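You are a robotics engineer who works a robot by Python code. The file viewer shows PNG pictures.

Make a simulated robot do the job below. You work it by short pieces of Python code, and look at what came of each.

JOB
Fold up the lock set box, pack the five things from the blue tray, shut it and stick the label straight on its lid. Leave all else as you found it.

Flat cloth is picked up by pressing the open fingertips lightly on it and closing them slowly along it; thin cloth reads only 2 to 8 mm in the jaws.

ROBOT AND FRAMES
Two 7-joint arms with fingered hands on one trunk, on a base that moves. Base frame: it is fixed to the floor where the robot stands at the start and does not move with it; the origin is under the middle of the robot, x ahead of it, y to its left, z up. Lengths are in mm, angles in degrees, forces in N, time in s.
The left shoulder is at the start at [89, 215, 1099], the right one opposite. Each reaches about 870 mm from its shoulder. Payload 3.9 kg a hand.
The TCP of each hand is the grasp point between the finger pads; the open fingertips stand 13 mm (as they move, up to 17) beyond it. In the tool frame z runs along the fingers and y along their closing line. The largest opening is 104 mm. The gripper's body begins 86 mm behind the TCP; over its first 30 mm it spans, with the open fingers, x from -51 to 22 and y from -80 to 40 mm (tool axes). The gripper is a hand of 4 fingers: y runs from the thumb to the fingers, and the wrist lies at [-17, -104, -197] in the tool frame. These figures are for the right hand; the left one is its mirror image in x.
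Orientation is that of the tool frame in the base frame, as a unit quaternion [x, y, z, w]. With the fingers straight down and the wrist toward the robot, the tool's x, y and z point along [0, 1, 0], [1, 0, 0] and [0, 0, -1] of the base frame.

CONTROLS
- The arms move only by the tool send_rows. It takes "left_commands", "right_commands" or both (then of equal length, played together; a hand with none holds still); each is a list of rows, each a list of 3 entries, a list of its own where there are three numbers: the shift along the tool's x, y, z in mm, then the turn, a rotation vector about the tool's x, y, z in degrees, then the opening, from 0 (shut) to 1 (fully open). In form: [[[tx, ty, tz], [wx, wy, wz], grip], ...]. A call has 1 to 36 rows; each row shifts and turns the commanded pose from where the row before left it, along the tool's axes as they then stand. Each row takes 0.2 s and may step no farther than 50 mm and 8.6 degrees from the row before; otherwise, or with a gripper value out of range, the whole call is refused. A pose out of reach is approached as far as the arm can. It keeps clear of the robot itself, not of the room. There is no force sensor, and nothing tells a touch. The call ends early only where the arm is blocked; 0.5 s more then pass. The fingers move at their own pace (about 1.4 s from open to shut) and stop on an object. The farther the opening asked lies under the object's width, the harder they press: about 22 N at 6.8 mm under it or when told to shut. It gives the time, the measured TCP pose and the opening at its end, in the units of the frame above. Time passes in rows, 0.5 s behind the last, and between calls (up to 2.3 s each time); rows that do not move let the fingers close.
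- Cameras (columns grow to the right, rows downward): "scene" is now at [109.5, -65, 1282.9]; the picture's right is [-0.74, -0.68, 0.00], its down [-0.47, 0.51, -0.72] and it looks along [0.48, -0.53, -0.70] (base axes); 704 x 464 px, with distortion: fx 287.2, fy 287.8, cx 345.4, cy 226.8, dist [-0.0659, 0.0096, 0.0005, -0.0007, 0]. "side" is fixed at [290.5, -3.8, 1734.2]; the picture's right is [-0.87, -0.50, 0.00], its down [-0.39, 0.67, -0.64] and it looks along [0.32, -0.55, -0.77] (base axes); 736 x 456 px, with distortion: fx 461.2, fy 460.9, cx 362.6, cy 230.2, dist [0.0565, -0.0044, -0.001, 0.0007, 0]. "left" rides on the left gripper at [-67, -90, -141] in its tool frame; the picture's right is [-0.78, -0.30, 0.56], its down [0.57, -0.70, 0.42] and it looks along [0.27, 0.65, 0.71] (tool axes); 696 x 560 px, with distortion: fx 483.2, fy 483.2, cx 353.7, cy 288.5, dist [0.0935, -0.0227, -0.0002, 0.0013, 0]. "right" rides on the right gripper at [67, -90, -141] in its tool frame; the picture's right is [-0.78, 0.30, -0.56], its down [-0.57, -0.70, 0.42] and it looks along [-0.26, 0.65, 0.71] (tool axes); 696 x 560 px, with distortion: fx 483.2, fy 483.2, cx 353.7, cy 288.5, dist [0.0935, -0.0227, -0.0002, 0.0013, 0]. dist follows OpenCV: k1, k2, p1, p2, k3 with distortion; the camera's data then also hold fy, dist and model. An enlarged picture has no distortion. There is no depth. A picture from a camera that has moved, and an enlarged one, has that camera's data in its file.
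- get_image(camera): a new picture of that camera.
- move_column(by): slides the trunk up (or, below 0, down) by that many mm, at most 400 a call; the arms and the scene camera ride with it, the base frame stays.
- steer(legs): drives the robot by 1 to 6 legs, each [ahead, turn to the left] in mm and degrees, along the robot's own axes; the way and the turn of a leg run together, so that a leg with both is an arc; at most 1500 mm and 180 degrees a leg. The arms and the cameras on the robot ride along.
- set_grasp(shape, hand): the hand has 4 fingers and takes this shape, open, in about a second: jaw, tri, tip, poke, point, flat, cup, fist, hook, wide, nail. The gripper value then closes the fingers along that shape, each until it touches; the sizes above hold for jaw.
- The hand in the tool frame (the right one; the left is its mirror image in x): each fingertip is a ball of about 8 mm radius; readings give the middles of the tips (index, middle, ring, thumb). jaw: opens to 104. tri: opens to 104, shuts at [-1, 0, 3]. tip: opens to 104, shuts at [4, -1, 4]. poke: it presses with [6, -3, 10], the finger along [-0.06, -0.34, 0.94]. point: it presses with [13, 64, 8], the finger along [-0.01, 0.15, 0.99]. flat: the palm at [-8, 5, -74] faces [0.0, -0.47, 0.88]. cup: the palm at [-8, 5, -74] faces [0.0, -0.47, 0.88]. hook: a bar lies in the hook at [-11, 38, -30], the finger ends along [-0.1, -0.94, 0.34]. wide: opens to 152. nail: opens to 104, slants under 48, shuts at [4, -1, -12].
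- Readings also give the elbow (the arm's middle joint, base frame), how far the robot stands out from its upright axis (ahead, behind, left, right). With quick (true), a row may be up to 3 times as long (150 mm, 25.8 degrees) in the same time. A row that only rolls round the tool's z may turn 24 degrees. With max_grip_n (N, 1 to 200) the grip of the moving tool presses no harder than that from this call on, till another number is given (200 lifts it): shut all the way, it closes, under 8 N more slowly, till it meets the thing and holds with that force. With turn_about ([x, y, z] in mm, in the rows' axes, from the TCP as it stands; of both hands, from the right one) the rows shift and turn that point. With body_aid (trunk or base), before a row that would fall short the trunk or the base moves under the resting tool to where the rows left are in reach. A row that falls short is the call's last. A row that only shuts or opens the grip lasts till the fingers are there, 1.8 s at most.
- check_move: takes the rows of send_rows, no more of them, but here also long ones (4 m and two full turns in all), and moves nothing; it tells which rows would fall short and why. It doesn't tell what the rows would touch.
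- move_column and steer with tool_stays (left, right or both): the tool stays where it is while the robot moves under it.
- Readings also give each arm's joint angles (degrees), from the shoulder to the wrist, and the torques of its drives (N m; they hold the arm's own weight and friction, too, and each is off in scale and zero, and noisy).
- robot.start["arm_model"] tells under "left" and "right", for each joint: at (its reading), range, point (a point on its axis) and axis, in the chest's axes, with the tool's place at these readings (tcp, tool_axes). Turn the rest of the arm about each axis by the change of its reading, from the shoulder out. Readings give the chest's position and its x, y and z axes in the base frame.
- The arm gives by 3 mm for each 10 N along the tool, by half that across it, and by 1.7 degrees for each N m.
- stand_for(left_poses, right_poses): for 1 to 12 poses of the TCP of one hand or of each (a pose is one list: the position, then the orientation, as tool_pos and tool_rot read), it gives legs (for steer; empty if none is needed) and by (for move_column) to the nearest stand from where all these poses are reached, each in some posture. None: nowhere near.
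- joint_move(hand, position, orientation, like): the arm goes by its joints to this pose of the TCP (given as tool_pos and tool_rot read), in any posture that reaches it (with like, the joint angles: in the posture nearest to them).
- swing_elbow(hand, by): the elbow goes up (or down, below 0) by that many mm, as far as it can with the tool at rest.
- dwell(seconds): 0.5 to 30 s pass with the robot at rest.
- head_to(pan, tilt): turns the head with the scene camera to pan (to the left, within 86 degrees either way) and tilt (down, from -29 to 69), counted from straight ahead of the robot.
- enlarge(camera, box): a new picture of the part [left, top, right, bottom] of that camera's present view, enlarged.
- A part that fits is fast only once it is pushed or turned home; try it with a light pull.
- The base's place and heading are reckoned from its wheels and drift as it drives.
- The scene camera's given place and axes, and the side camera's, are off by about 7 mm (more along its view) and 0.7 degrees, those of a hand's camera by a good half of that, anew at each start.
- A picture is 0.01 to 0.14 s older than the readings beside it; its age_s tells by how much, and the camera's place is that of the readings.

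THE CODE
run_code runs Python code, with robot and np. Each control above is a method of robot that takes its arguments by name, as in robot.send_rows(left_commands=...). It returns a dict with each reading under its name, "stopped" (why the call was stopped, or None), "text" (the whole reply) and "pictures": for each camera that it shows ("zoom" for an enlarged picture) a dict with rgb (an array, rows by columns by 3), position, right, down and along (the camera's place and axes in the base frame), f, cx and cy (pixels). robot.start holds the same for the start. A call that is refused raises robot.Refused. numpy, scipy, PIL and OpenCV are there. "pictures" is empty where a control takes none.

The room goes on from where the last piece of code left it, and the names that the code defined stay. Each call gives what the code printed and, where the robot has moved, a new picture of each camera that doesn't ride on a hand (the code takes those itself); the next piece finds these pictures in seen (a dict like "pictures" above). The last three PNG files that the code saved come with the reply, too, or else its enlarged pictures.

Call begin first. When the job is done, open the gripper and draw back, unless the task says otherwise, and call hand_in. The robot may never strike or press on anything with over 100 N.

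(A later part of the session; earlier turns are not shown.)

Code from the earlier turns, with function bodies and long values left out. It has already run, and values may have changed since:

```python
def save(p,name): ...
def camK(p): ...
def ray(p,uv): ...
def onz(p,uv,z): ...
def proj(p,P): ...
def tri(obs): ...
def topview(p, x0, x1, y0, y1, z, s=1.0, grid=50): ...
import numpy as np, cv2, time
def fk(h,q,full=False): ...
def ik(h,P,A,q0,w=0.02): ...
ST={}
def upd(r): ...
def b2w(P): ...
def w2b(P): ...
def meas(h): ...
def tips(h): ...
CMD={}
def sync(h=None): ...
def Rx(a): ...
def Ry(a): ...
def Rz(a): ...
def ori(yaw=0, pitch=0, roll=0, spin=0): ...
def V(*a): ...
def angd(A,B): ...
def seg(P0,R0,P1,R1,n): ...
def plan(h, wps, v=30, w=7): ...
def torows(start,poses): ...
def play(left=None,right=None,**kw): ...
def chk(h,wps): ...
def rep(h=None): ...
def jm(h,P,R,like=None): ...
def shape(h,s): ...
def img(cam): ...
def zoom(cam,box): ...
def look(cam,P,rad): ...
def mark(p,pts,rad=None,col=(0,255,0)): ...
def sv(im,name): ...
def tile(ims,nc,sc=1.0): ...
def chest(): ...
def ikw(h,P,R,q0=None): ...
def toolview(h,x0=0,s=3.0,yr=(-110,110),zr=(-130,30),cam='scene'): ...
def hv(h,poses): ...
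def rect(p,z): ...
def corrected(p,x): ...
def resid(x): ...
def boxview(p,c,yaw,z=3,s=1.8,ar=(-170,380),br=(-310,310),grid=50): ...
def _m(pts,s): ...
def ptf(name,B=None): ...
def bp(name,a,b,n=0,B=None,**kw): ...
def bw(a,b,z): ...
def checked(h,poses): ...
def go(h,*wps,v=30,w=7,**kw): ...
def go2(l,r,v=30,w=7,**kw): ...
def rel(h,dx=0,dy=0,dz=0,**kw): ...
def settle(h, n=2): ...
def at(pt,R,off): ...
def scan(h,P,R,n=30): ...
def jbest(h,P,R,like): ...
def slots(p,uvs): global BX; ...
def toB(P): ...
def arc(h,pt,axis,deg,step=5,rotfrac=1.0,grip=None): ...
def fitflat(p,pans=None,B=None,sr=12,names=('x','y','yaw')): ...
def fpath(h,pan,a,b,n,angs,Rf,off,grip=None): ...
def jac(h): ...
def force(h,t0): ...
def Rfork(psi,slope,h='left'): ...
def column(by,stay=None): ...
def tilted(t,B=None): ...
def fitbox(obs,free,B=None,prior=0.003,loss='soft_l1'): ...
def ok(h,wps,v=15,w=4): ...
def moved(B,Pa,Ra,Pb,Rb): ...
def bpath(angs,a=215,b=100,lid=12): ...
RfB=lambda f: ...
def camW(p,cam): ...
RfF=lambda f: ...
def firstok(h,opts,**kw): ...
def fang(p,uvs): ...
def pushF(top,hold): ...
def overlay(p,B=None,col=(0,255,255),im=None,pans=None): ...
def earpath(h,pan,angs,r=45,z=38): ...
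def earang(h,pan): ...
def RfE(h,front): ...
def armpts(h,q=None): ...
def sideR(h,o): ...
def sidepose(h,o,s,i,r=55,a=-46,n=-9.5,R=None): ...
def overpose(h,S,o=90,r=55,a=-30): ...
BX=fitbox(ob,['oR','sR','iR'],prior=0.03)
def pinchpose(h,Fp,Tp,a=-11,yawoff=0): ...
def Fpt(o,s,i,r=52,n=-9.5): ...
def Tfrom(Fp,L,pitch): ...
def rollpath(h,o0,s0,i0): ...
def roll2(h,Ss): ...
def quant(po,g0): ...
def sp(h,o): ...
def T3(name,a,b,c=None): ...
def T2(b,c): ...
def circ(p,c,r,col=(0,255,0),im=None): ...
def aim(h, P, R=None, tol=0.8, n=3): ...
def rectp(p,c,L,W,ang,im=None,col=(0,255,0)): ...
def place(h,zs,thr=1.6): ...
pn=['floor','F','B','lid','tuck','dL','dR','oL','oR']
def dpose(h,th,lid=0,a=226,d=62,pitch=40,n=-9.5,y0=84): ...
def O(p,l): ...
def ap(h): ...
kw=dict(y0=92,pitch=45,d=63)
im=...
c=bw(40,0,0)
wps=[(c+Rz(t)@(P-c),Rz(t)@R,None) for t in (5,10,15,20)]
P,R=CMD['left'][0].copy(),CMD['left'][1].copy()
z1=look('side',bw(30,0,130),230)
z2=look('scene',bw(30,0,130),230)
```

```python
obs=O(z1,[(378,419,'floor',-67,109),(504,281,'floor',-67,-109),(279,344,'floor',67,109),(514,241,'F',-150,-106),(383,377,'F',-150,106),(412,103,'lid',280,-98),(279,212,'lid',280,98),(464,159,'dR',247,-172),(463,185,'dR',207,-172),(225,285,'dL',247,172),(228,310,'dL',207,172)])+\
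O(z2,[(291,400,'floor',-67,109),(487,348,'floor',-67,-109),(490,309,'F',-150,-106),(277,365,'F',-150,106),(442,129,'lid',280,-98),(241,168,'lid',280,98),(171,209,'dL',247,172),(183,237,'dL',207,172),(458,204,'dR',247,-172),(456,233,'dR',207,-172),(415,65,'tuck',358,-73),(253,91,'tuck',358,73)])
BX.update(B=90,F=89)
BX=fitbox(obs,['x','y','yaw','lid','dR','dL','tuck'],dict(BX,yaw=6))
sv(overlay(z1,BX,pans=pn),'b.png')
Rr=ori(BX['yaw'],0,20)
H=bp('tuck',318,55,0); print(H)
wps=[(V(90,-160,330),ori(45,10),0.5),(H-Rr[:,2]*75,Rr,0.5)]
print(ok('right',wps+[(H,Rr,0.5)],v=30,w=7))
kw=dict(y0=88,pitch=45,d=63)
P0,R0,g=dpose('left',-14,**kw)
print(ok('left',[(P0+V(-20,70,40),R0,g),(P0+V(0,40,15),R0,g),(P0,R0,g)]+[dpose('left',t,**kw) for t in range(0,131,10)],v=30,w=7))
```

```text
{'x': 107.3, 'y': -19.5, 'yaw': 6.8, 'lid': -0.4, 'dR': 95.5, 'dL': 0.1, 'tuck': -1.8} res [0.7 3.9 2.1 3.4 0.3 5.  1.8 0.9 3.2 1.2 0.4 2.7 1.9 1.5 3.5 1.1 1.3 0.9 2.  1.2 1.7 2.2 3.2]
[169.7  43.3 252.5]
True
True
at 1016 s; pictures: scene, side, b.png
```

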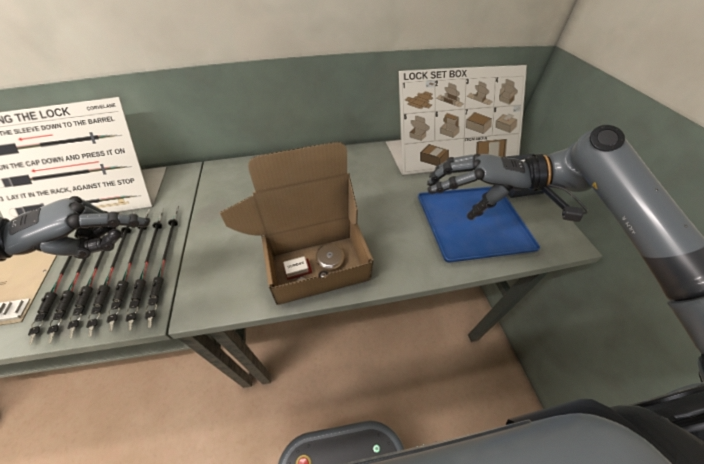

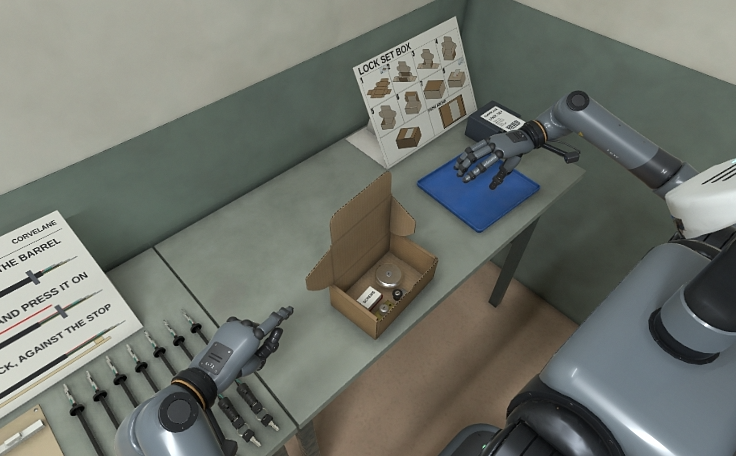

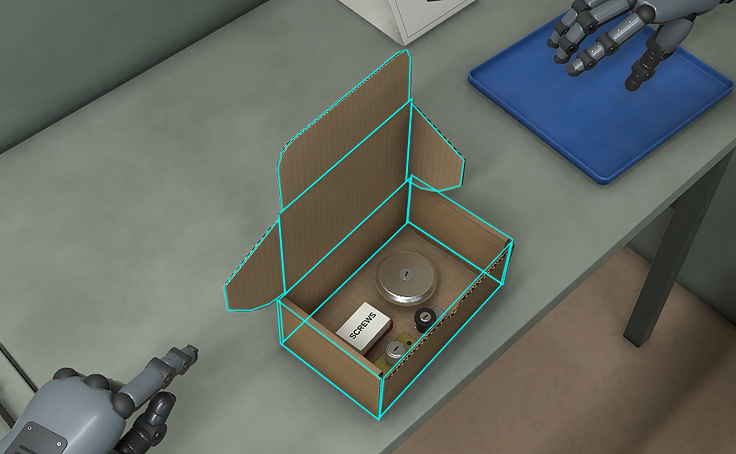

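```python
go('right',*wps,v=30)
aim('right',H-Rr[:,2]*65,Rr)
c=CMD['right'][0].copy()
go('right',(c+Rr[:,2]*65,Rr,None),v=12)
rep('right'); print(np.round([toB(t) for t in tips('right')],1))
go('left',(P0+V(-20,70,40),R0,g),(P0+V(0,40,15),R0,g),v=25)
p=img('left'); sv(overlay(p,BX,pans=pn),'a.png')
p=img('right'); sv(overlay(p,BX,pans=pn),'b.png')
```

```text
aim [ 1.6  0.7 -0.9]
right tcp [171.3  42.7 251. ] err [ 1.5 -1.   1.1] ang 0.5 gap 52.3 q [64, 44, -56, 116, 49, -73, 81]
[[104.2  64.7 249.8]
 [105.   44.6 243.7]
 [104.2  23.2 240.1]
 [ 36.   55.7 247.6]]
at 1025 s; pictures: scene, side, a.png, b.png
```

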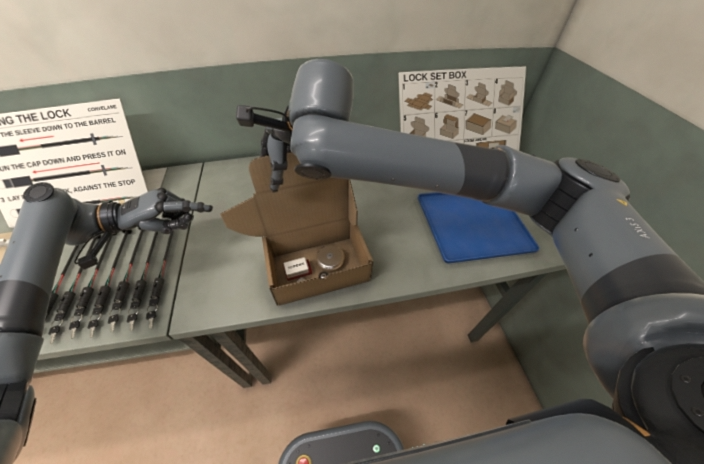

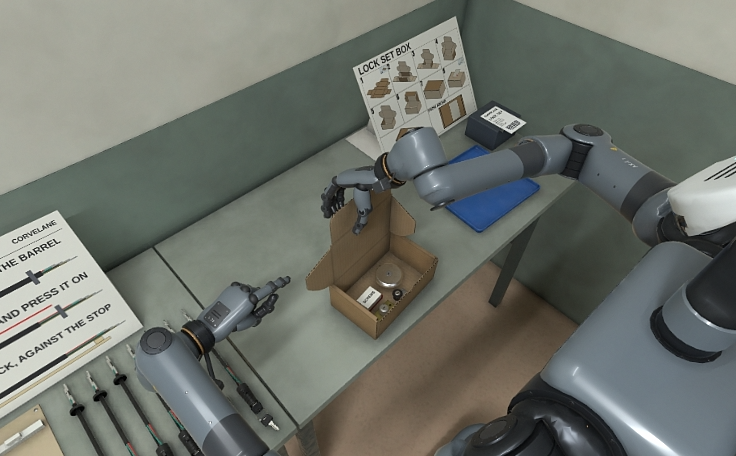

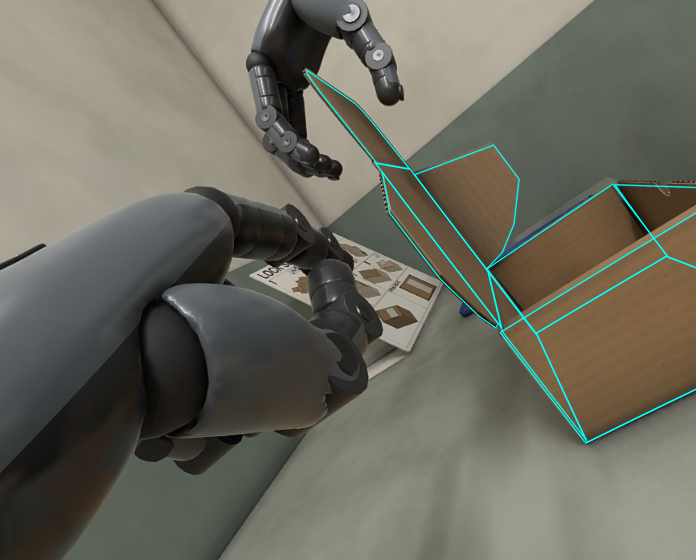

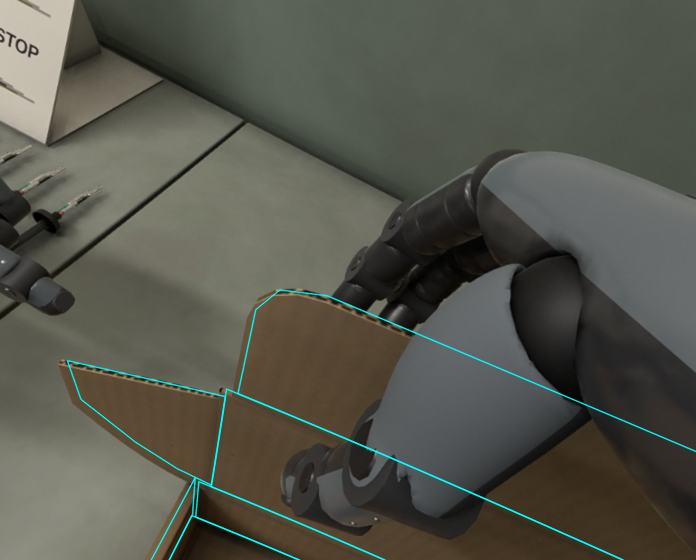

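```python
go('right',(None,None,0),max_grip_n=200)
rep('right')
BX.update(y=-18)
go('left',(P0,R0,g),*[dpose('left',t,**kw) for t in range(-5,51,5)],v=10,w=4)
BX.update(yaw=7.5,x=106,y=-19)
go('left',*[dpose('left',t,**kw) for t in range(55,91,5)],v=10,w=4)
rep('left'); print(np.round(toB(tips('left')[0]),1))
B2=dict(BX,dL=90)
z2=look('scene',bw(30,40,130),200); sv(overlay(z2,B2,pans=pn),'b.png')
z1=look('side',bw(30,40,130),200); sv(overlay(z1,B2,pans=pn),'c.png')
p=img('right'); sv(overlay(p,B2,pans=pn),'a.png')
```

```text
right tcp [171.5  42.5 252.5] err [ 1.8 -1.2  2.6] ang 0.5 gap 0.0 q [65, 44, -57, 116, 49, -73, 81]
left tcp [ 94.8 136.3 115.5] err [-0.4  0.7  1.8] ang 0.1 gap 0.1 q [1, 41, -3, 111, 115, -60, -68]
[  3.3 109.4 159.8]
at 1034 s; pictures: scene, side, b.png, c.png, a.png
```

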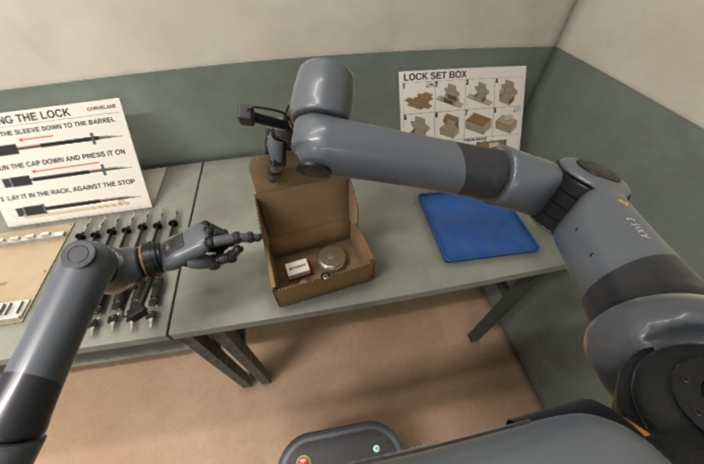

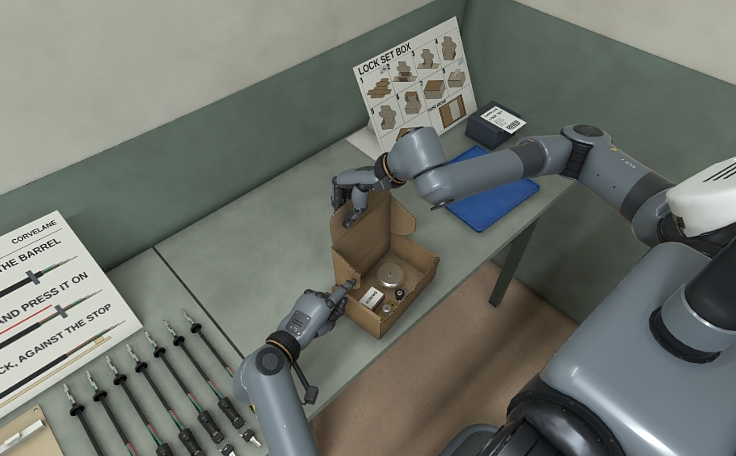

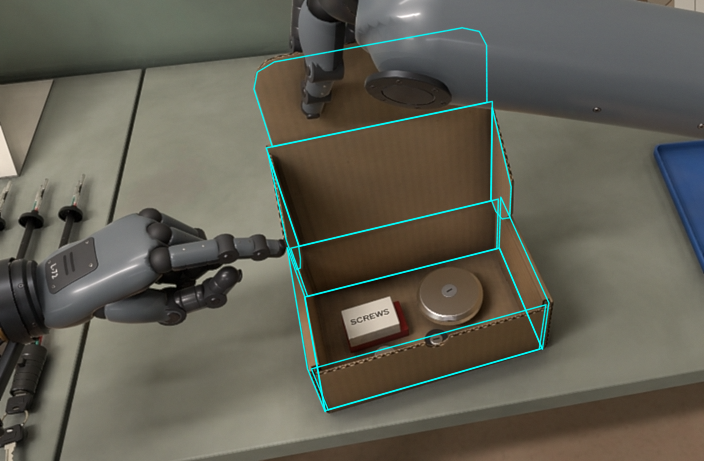

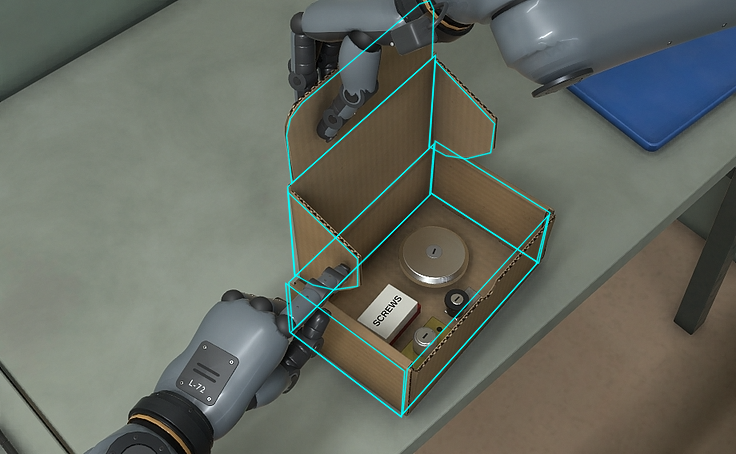

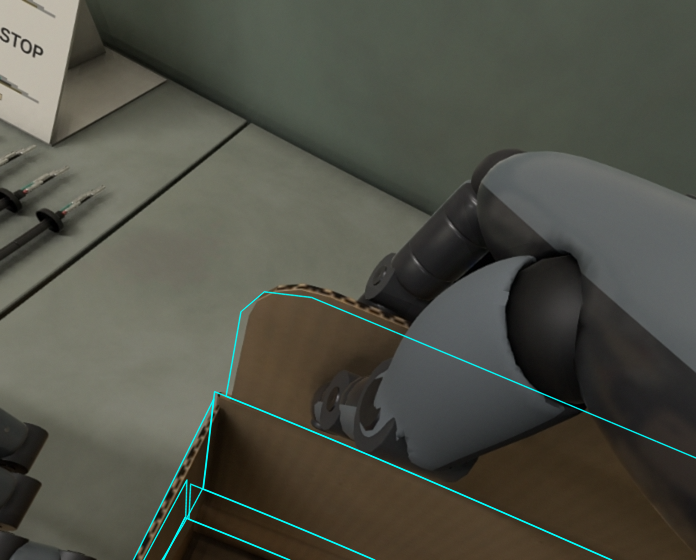

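```python
BX.update(yaw=7.5,x=104,y=-21.5)
go('left',*[dpose('left',t,**kw) for t in [95,100,105,110,115,118,121]],v=10,w=4)
za=look('scene',bw(30,40,130),200); sv(overlay(za,dict(BX,dL=121),pans=pn),'c.png')
upd(robot.dwell(seconds=13))
go('left',*[dpose('left',t,**kw) for t in [112,100,90,80,70]],v=12,w=5)
z2=look('scene',bw(30,98,150),90)
im=None
for a in (80,90,100):
    im=overlay(z2,dict(BX,dL=a),pans=['dL'],im=im)
sv(im,'a.png')
p=img('right'); im=None
for a in (80,90,100):
    im=overlay(p,dict(BX,dL=a),pans=['dL'],im=im)
sv(im,'b.png')
```

```text
at 1051 s; pictures: scene, side, c.png, a.png, b.png
```

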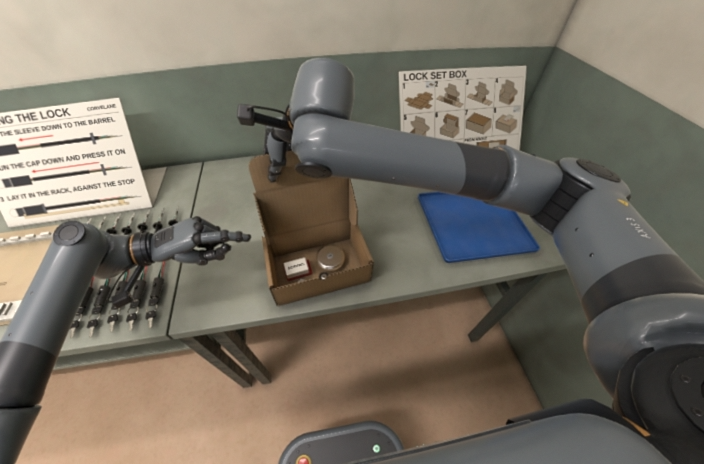

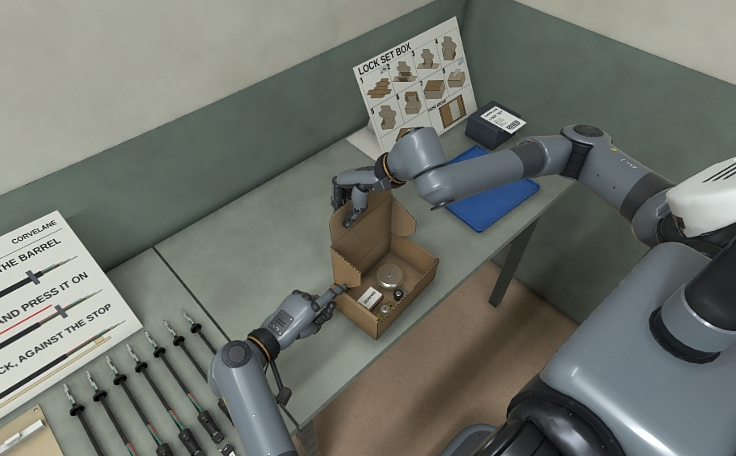

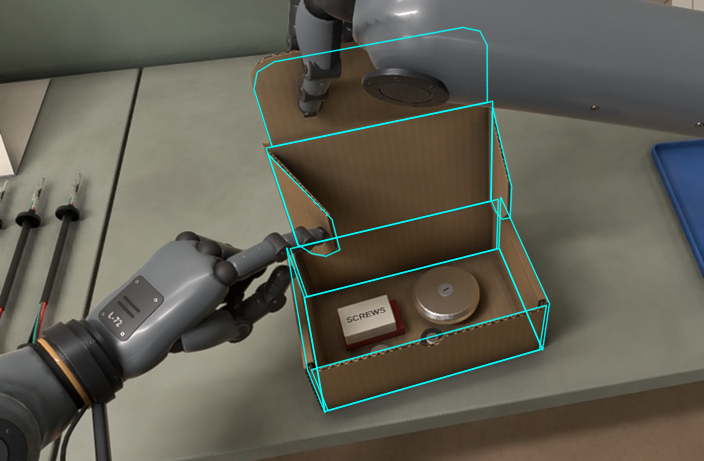

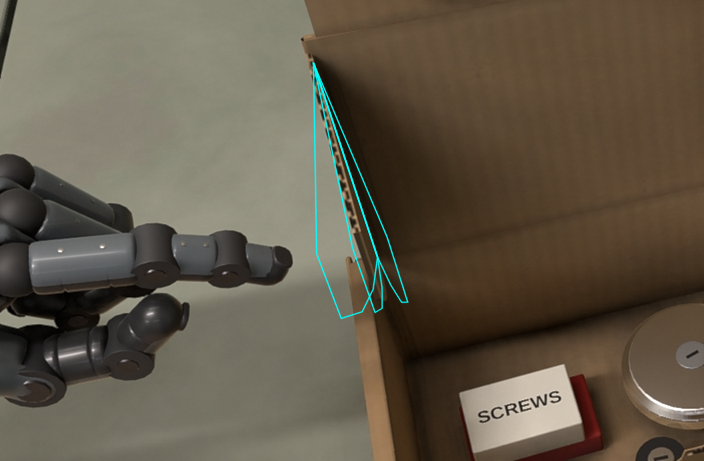

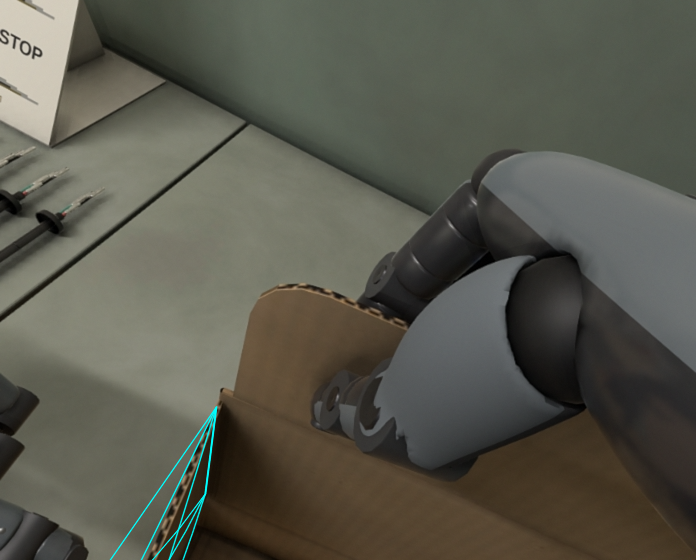

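```python
BX.update(dL=92,x=106,y=-19.5,yaw=7.2)
go('left',(V(60,260,200),ori(-65,35),None),v=30)
P,R=CMD['right'][0].copy(),CMD['right'][1].copy()
from scipy.spatial.transform import Rotation as Rot
def rotax(ax,deg): return Rot.from_rotvec(np.radians(deg)*np.asarray(ax)/np.linalg.norm(ax)).as_matrix()
def tuckpath(P,R,ths,lids):
    axb=Rz(BX['yaw'])@V(0,-1,0)
    c0=bp('lid',280,0,0); h0=bp('B',150,0,0)
    out=[]
    for t,l in zip(ths,lids):
        A=rotax(axb,t); Bm=rotax(axb,l)
        p=c0+A@(P-c0); p=h0+Bm@(p-h0)
        out.append((p,Bm@A@R,None))
    return out
ths=np.arange(5,96,5); lids=np.minimum(ths/4,8)
w1=tuckpath(P,R,ths,lids)
print(np.round(w1[-1][0]),np.round(w1[-1][1],2))
print(ok('right',w1,v=30,w=7))
for bb,ro in [(-45,20),(-45,0),(-10,20),(-45,-15)]:
    R2=ori(BX['yaw'],0,ro); H2=bp('tuck',322,bb,0)
    print(bb,ro,ok('right',[(P+V(0,0,70),R,None),(H2+V(0,0,70),R2,None),(H2,R2,None)]+tuckpath(H2,R2,ths,lids),v=30,w=7))
```

```text
[114.  37. 209.] [[-0.5 -0.2  0.9]
 [ 0.9 -0.   0.5]
 [-0.1  1.   0.2]]
True
-45 20 True
-45 0 True
-10 20 True
-45 -15 True
at 1052 s; pictures: scene, side
```

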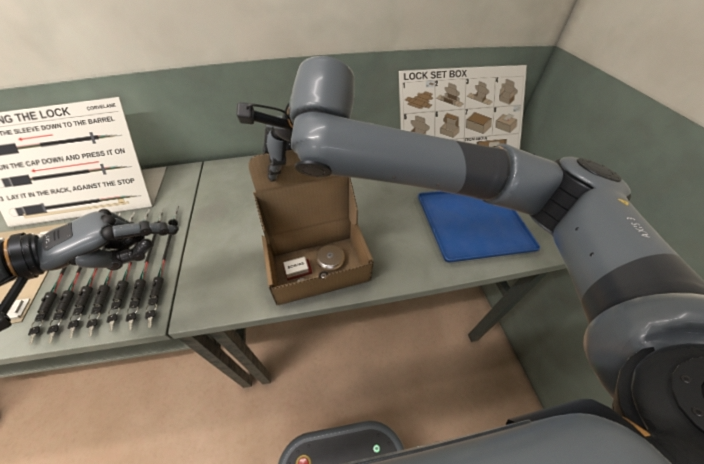

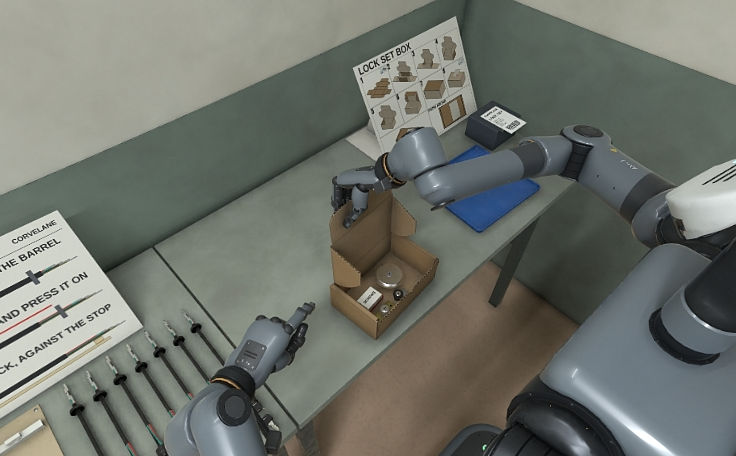

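```python
c=bw(40,0,0)
go('right',*[(c+Rz(t)@(P-c)+V(0,1,0)*(-t),Rz(t)@R,None) for t in (-4,-8)],v=8,w=2.5)
go('right',(None,None,0.5))
P,R=CMD['right'][0].copy(),CMD['right'][1].copy()
go('right',(P-R[:,2]*65,R,None),v=20)
z1=look('side',bw(30,0,130),230); z2=look('scene',bw(30,0,130),230)
sv(z1,'a.png'); sv(z2,'b.png')
```

```text
at 1056 s; pictures: scene, side, a.png, b.png
```

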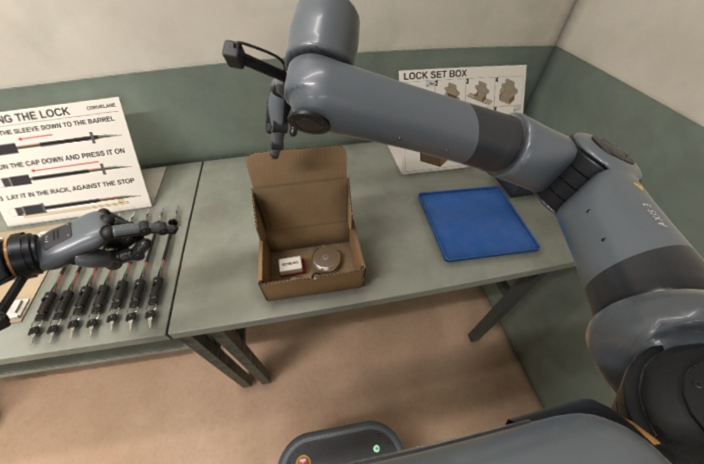

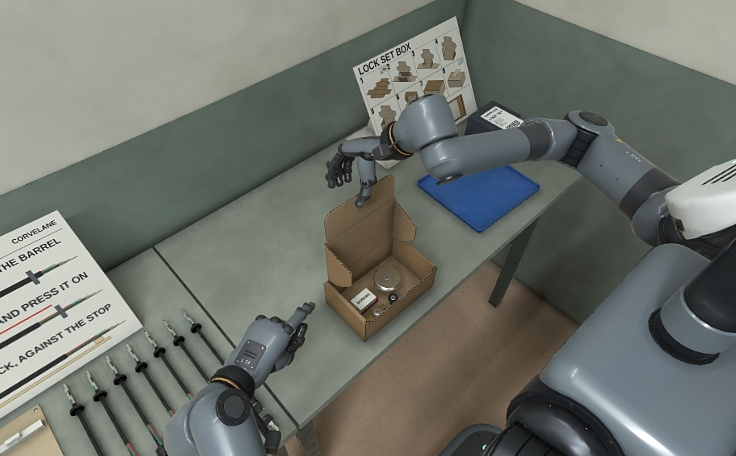

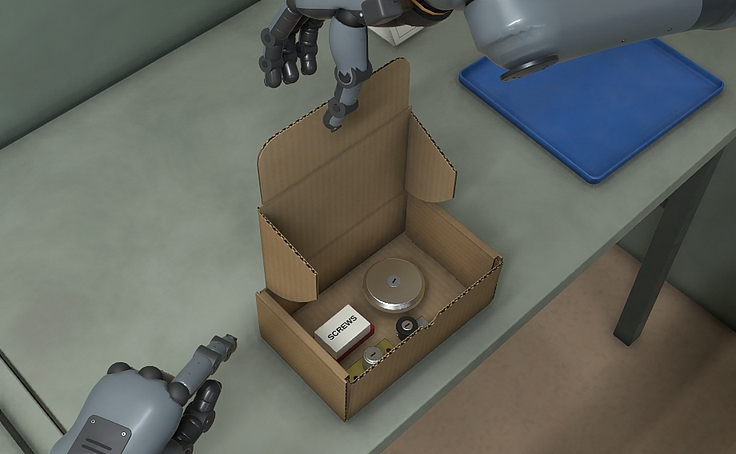

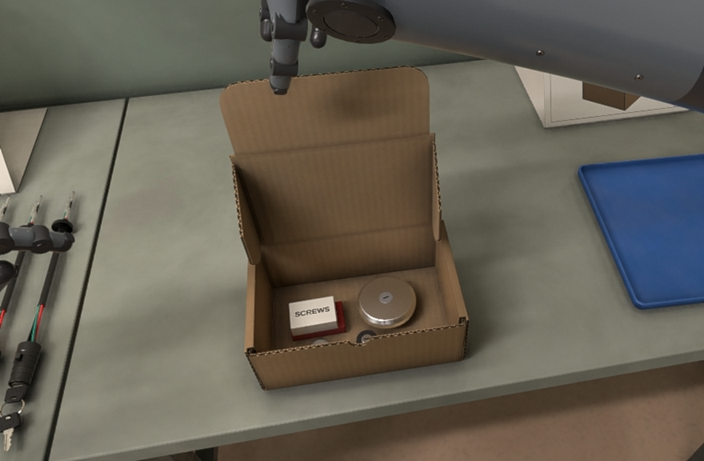

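```python
obs=O(z1,[(346,422,'floor',-67,109),(492,301,'floor',-67,-109),(260,336,'floor',67,109),(501,259,'F',-150,-106),(348,380,'F',-150,106),(410,108,'lid',280,-98),(259,208,'lid',280,98),(456,171,'dR',247,-172),(454,197,'dR',207,-172),(317,274,'dL',247,172),(317,298,'dL',207,172)])+\
O(z2,[(264,390,'floor',-67,109),(464,360,'floor',-67,-109),(468,319,'F',-150,-106),(248,353,'F',-150,106),(435,134,'lid',280,-98),(230,156,'lid',280,98),(242,233,'dL',247,172),(251,262,'dL',207,172),(439,208,'dR',247,-172),(438,239,'dR',207,-172),(406,68,'tuck',358,-73),(243,83,'tuck',358,73)])
BX=fitbox(obs,['x','y','yaw','lid','dR','dL','tuck'],dict(BX,yaw=0))
R2=ori(BX['yaw'],0,12); H2=bp('tuck',324,5,0)
go('right',(H2-R2[:,2]*65,R2,0.5),v=20)
aim('right',H2-R2[:,2]*60,R2)
c=CMD['right'][0].copy()
go('right',(c+R2[:,2]*60,R2,None),v=12)
rep('right'); print(H2)
shape('left','jaw')
go('left',(V(150,235,150),ori(-85,40),0.3),v=30)
p=img('left'); sv(overlay(p,BX,pans=pn),'a.png')
```

```text
{'x': 106.0, 'y': -6.9, 'yaw': -0.6, 'lid': -1.0, 'dR': 95.7, 'dL': 94.0, 'tuck': 0.0} res [1.3 1.5 1.5 1.9 1.6 2.8 2.1 1.9 3.1 2.2 1.3 1.5 0.2 3.7 2.8 0.5 1.6 3.2 2.2 3.9 2.4 2.4 3.8]
aim [-3.1  1.1  1. ]
right tcp [174.7  -2.1 259.8] err [ 0.7 -0.5  2.3] ang 0.3 gap 52.6 q [67, 47, -57, 118, 48, -83, 84]
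[176.1  -2.6 258.5]
at 1063 s; pictures: scene, side, a.png
```

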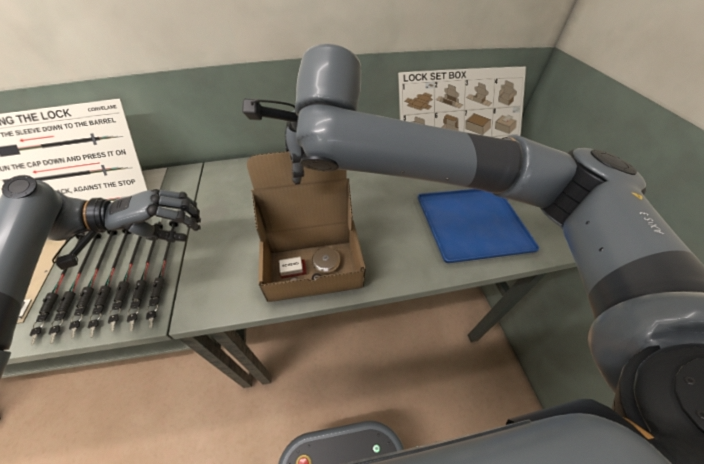

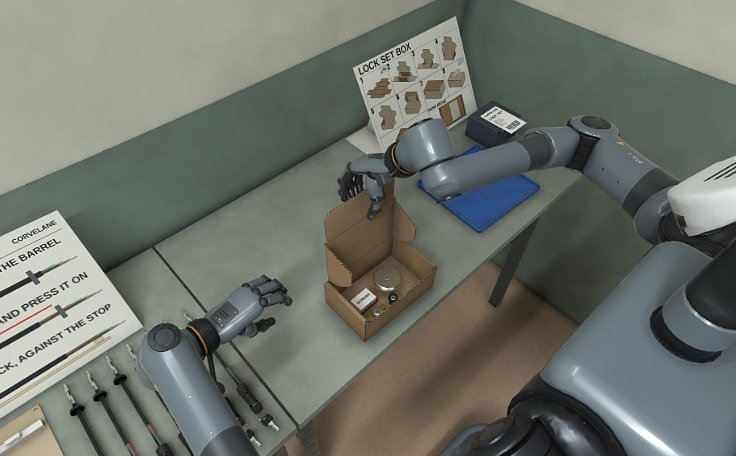

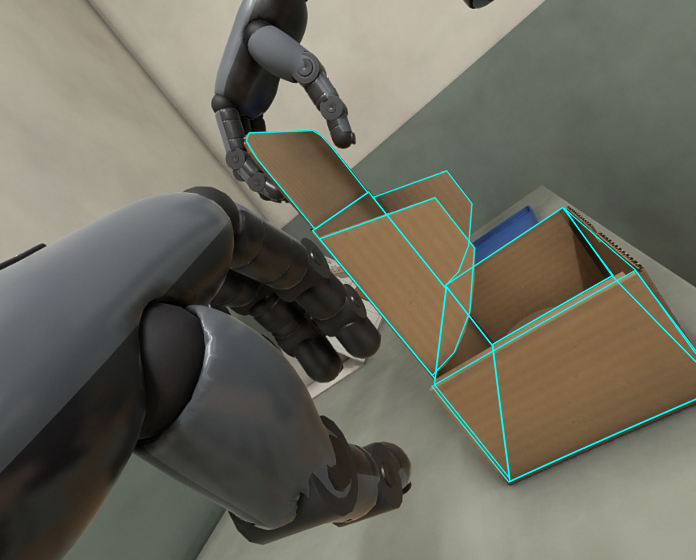

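```python
go('right',(None,None,0),max_grip_n=200)
Pt,Rt=CMD['right'][0].copy(),CMD['right'][1].copy()
ths=np.arange(5,91,5); lids=np.minimum(ths/4,8)
W=tuckpath(Pt,Rt,ths,lids)
print(ok('right',W,v=30,w=7))
go('right',*W[:10],v=10,w=4)
rep('right'); ap('right')
p=img('left'); sv(overlay(p,dict(BX,tuck=50,lid=7),pans=pn),'a.png')
z1=look('side',bw(30,0,130),230); sv(overlay(z1,dict(BX,tuck=50,lid=7),pans=pn),'b.png')
```

```text
True
right tcp [116.3  -2.  246.4] err [-3.7 -0.9 11.2] ang 1.0 gap 0.0 q [52, 50, -86, 126, -44, -83, 110]
right {'w6': [-100.0, -57.0, 255.0], 'w5': [-91.0, -71.0, 195.0], 'elbow': [-115.0, -398.0, 290.0], 'cam': [-60.0, 37.0, 248.0]}
at 1070 s; pictures: scene, side, a.png, b.png
```

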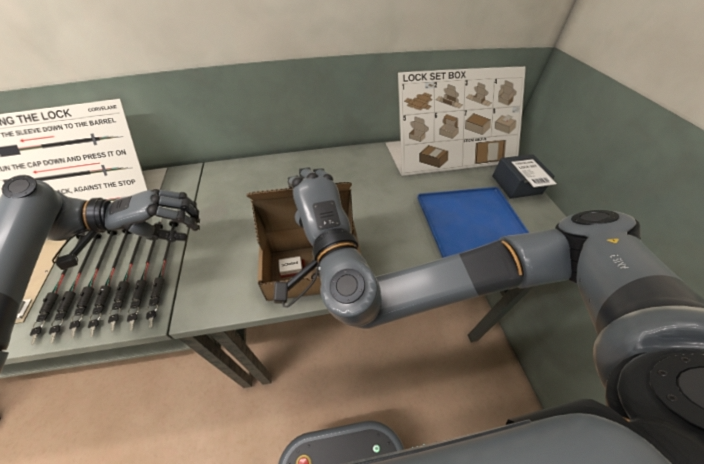

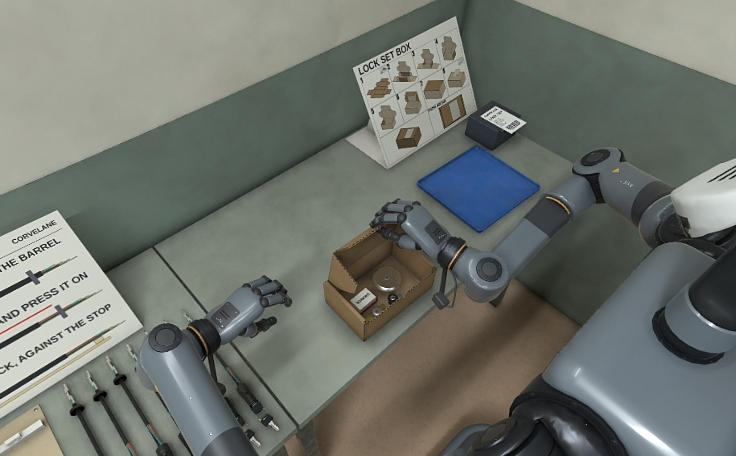

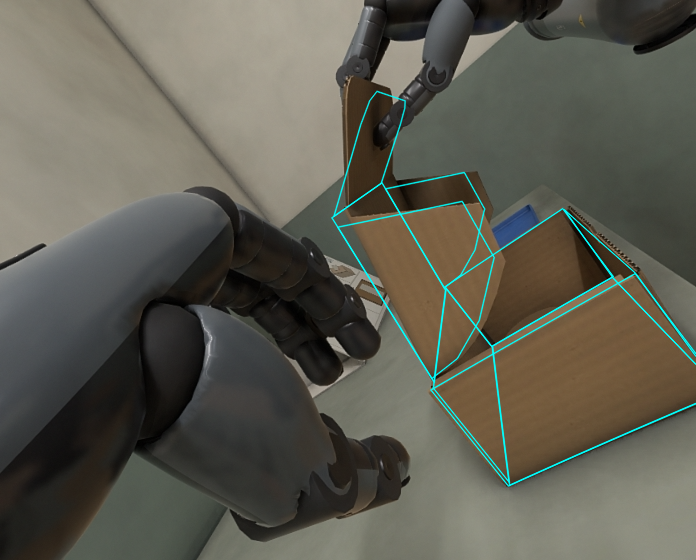

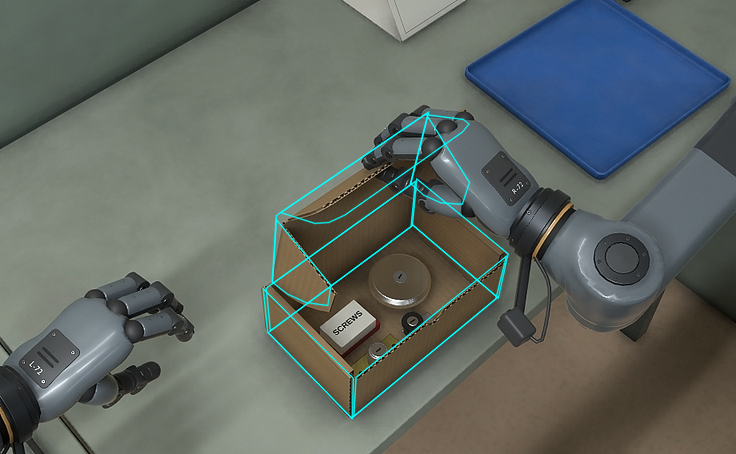

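```python
upd(robot.dwell(seconds=0.5))
rep('right'); print(np.round([toB(t) for t in tips('right')],1))
print(ST['right_joint torques'], ST['chest position'])
p=img('left')
z=zoom('left',[300,20,560,280]); sv(z,'a.png')
obs=O(p,[(353,215,'lid',280,98),(478,205,'dL',247,172),(503,252,'dL',207,172),(433,390,'B',150,106),(349,78,'tuck',358,73)])
fitbox(obs,['lid','tuck','B'],dict(BX,tuck=30,lid=14))
```

```text
right tcp [116.5  -1.9 246.2] err [-3.5 -0.8 11. ] ang 1.0 gap 0.0 q [52, 50, -86, 126, -44, -82, 110]
[[ 16.8  12.8 250.7]
 [ 21.2  -5.2 249.1]
 [ 19.2 -23.9 248.5]
 [  9.    5.5 239.8]]
[10.49, 3.88, 1.04, 0.84, 1.34, 0.92, 0.04] [55.6, -375.7, 1193.8]
{'lid': 11.8, 'tuck': 26.4, 'B': 89.6} res [6.3 0.9 6.9 1.3 0.8]
at 1071 s; pictures: scene, side, a.png
```

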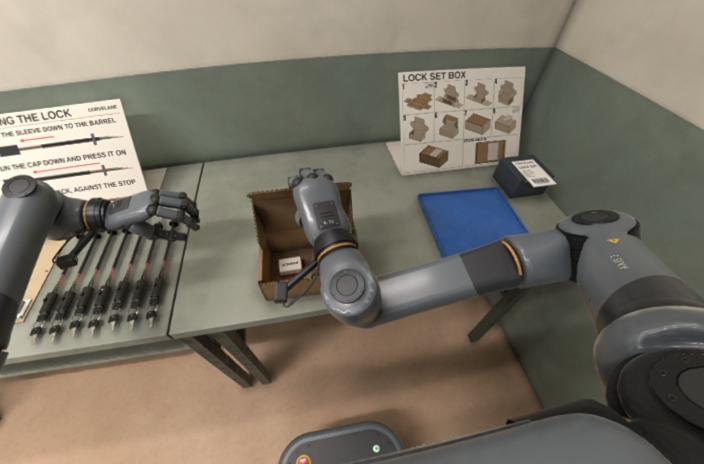

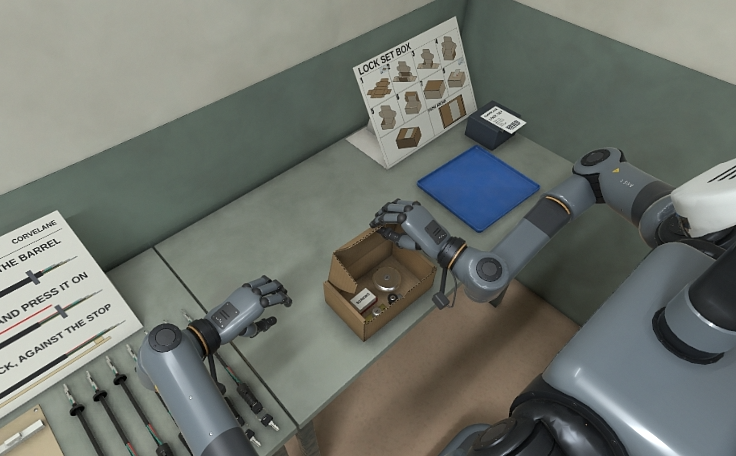

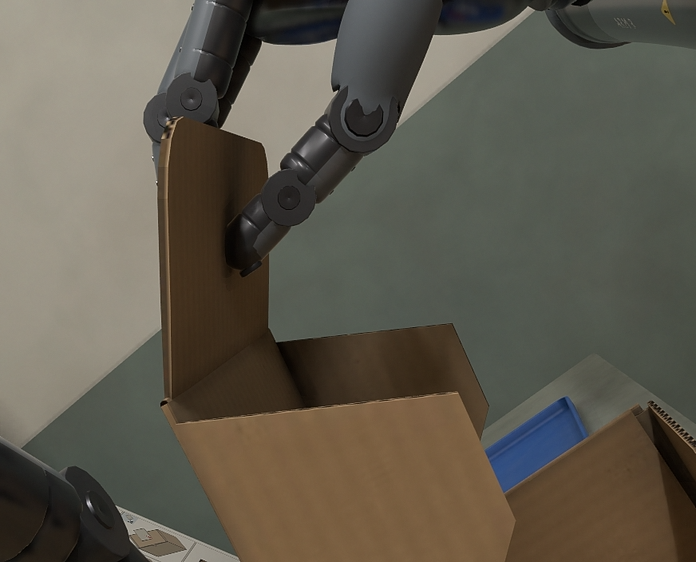

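```python
axb=Rz(BX['yaw'])@V(0,-1,0)
def pinp(th,lid,pitch):
    R=rotax(axb,pitch)@Rt
    pt=bp('tuck',280+41,5,0,B=dict(BX,tuck=th,lid=lid))
    return (at(pt,R,V(0,0,3)),R,None)
print(CMD['right'][0],pinp(50,7,58)[0])
W=[pinp(t,l,pi) for t,l,pi in [(52,10,59),(56,10,61),(62,10,63),(68,10,65),(74,10,67)]]
go('right',*W,v=5,w=3)
rep('right'); ap('right')
p=img('left'); sv(overlay(p,dict(BX,tuck=74,lid=10),pans=pn),'a.png')
```

```text
[120.   -1.1 235.2] [120.3  -2.7 237.4]
right tcp [104.9  -1.7 226.8] err [-2.1  0.8  8.8] ang 0.9 gap 0.0 q [49, 48, -91, 119, -59, -85, 115]
right {'w6': [-109.0, -58.0, 199.0], 'w5': [-91.0, -77.0, 144.0], 'elbow': [-119.0, -394.0, 271.0], 'cam': [-69.0, 35.0, 199.0]}
at 1072 s; pictures: scene, side, a.png
```

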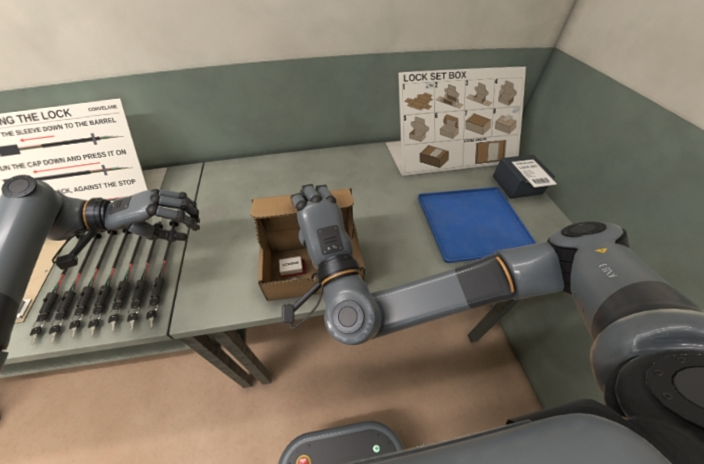

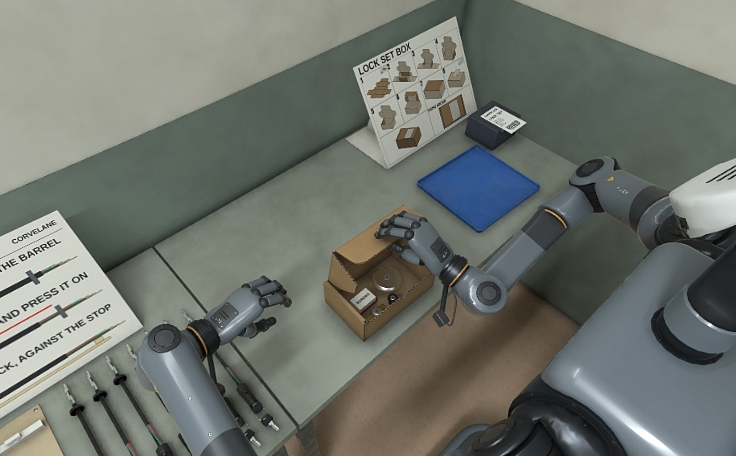

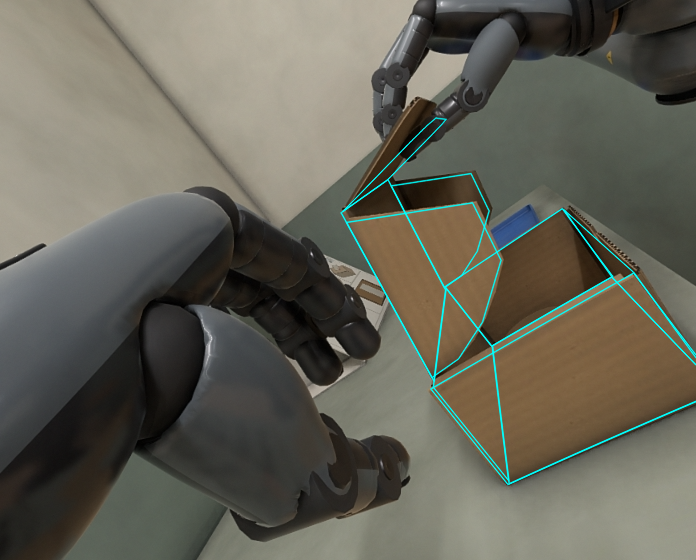

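```python
W=[pinp(t,l,pi) for t,l,pi in [(80,10,69),(86,10,71),(92,10,74),(97,10,77),(101,10,79)]]
go('right',*W,v=5,w=3)
rep('right'); ap('right')
p=img('left'); sv(overlay(p,dict(BX,tuck=88,lid=10),pans=pn),'a.png')
```

```text
right tcp [106.   -0.8 209.4] err [-3.4  1.7 11. ] ang 1.7 gap 0.0 q [49, 44, -94, 107, -72, -90, 122]
right {'w6': [-97.0, -55.0, 138.0], 'w5': [-67.0, -81.0, 91.0], 'elbow': [-116.0, -375.0, 258.0], 'cam': [-57.0, 38.0, 146.0]}
at 1074 s; pictures: scene, side, a.png
```

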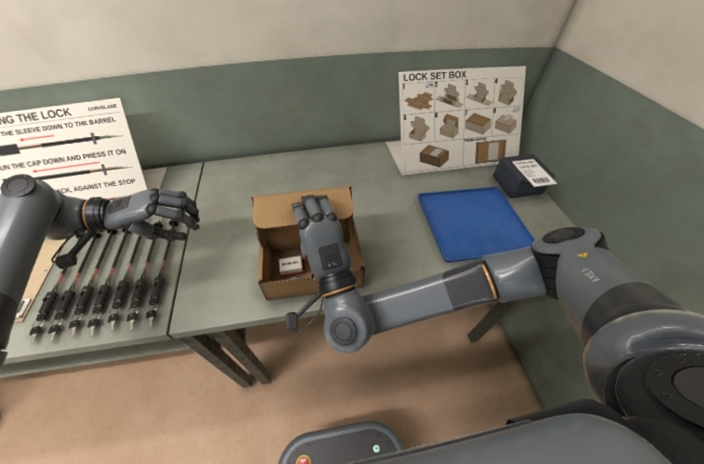

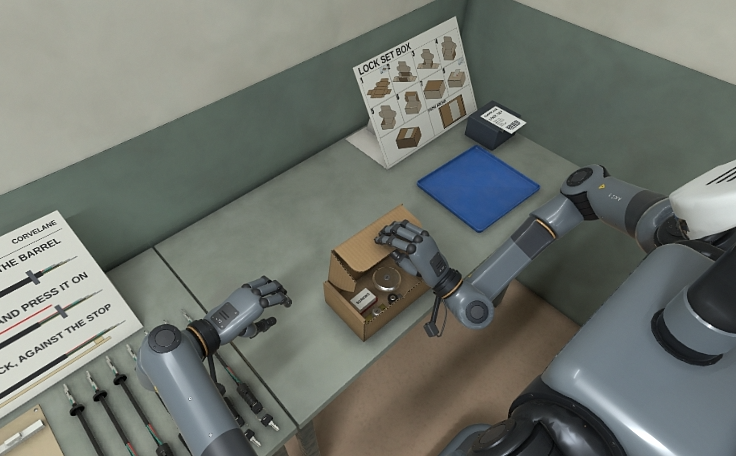

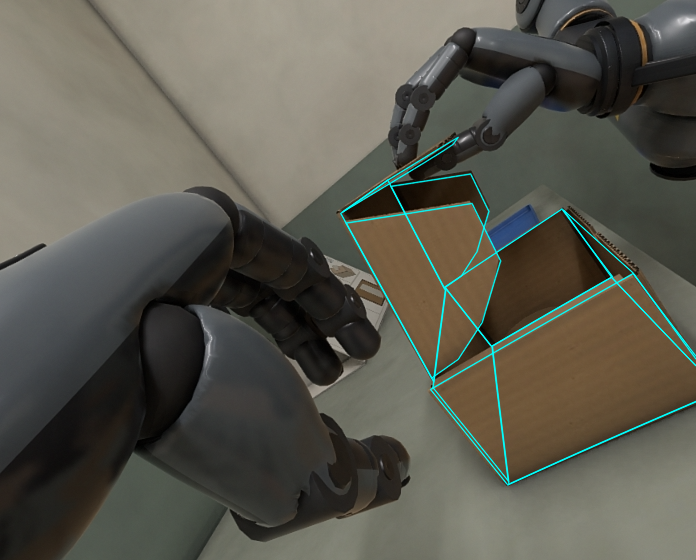

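```python
upd(robot.dwell(seconds=10))
W=[pinp(t,l,pi) for t,l,pi in [(92,8,74),(82,6,70),(72,3,66),(64,1,62)]]
go('right',*W,v=8,w=4)
rep('right')
go('right',(None,None,0.4))
P,R=CMD['right'][0].copy(),CMD['right'][1].copy()
go('right',(P-R[:,2]*60,R,None),v=15)
rep('right')
p=img('left'); sv(overlay(p,dict(BX,tuck=60,lid=0),pans=pn),'a.png')
```

```text
right tcp [131.3  -4.7 235.5] err [ 0.3 -1.9  2.3] ang 0.5 gap 0.0 q [52, 50, -87, 121, -49, -82, 113]
right tcp [ 80.5 -14.9 264.6] err [ 1.4 -0.2  3.8] ang 0.3 gap 40.3 q [50, 53, -88, 133, -50, -88, 108]
at 1089 s; pictures: scene, side, a.png
```

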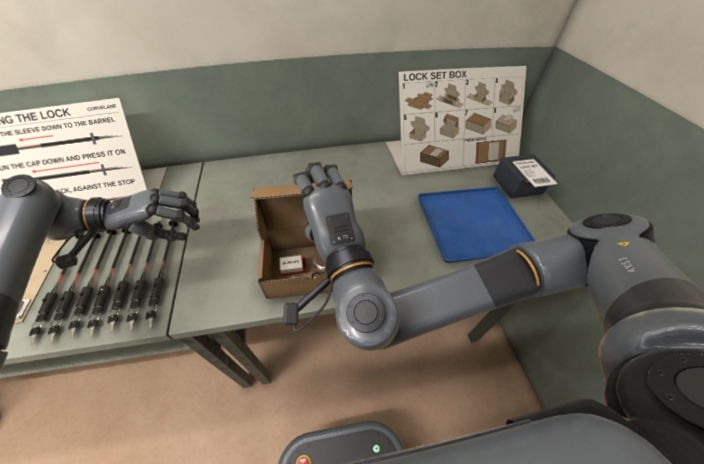

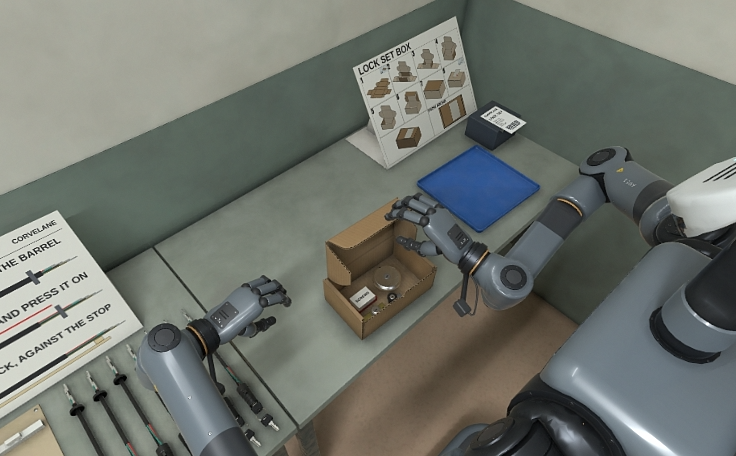

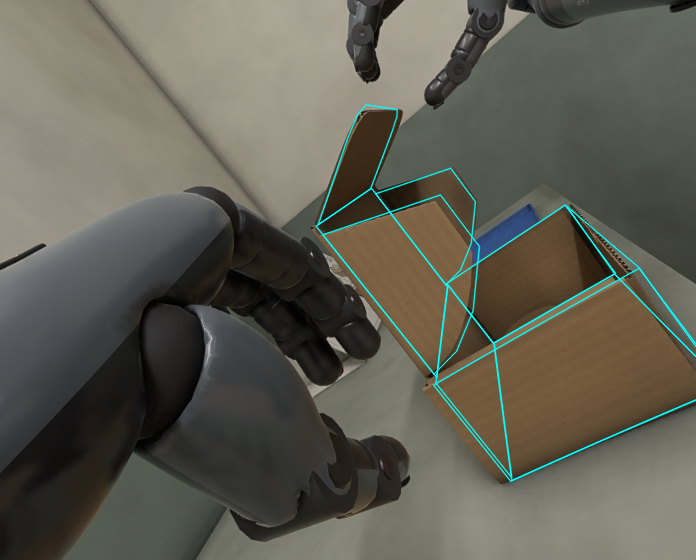

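```python
Rs=ori(BX['yaw'],8)
print(ok('right',[(V(70,-15,310),ori(0,40,8),0.48),(V(150,-10,320),Rs,0.48)],v=30,w=7))
go('right',(V(70,-15,310),ori(0,40,8),0.48),(V(150,-10,320),Rs,0.48),v=25,w=5)
rep('right'); ap('right')
TT=(tips('right')-meas('right')[0])@meas('right')[1]; print(np.round(TT,1))
pl=img('left'); z1=look('side',bw(30,0,130),230); z2=look('scene',bw(30,0,130),230)
sv(z1,'a.png'); sv(z2,'b.png'); sv(pl,'c.png')
```

```text
True
right tcp [150.  -10.1 324.4] err [-0.  -0.1  4.4] ang 0.1 gap 49.2 q [65, 35, -47, 120, 35, -107, 73]
right {'w6': [20.0, -25.0, 503.0], 'w5': [-22.0, -6.0, 461.0], 'elbow': [-50.0, -319.0, 325.0], 'cam': [43.0, 59.0, 450.0]}
[[  9.8  32.8   4.4]
 [-10.9  32.7   3.8]
 [-31.9  32.8   0.4]
 [ -0.4 -33.2   3. ]]
at 1092 s; pictures: scene, side, a.png, b.png, c.png
```

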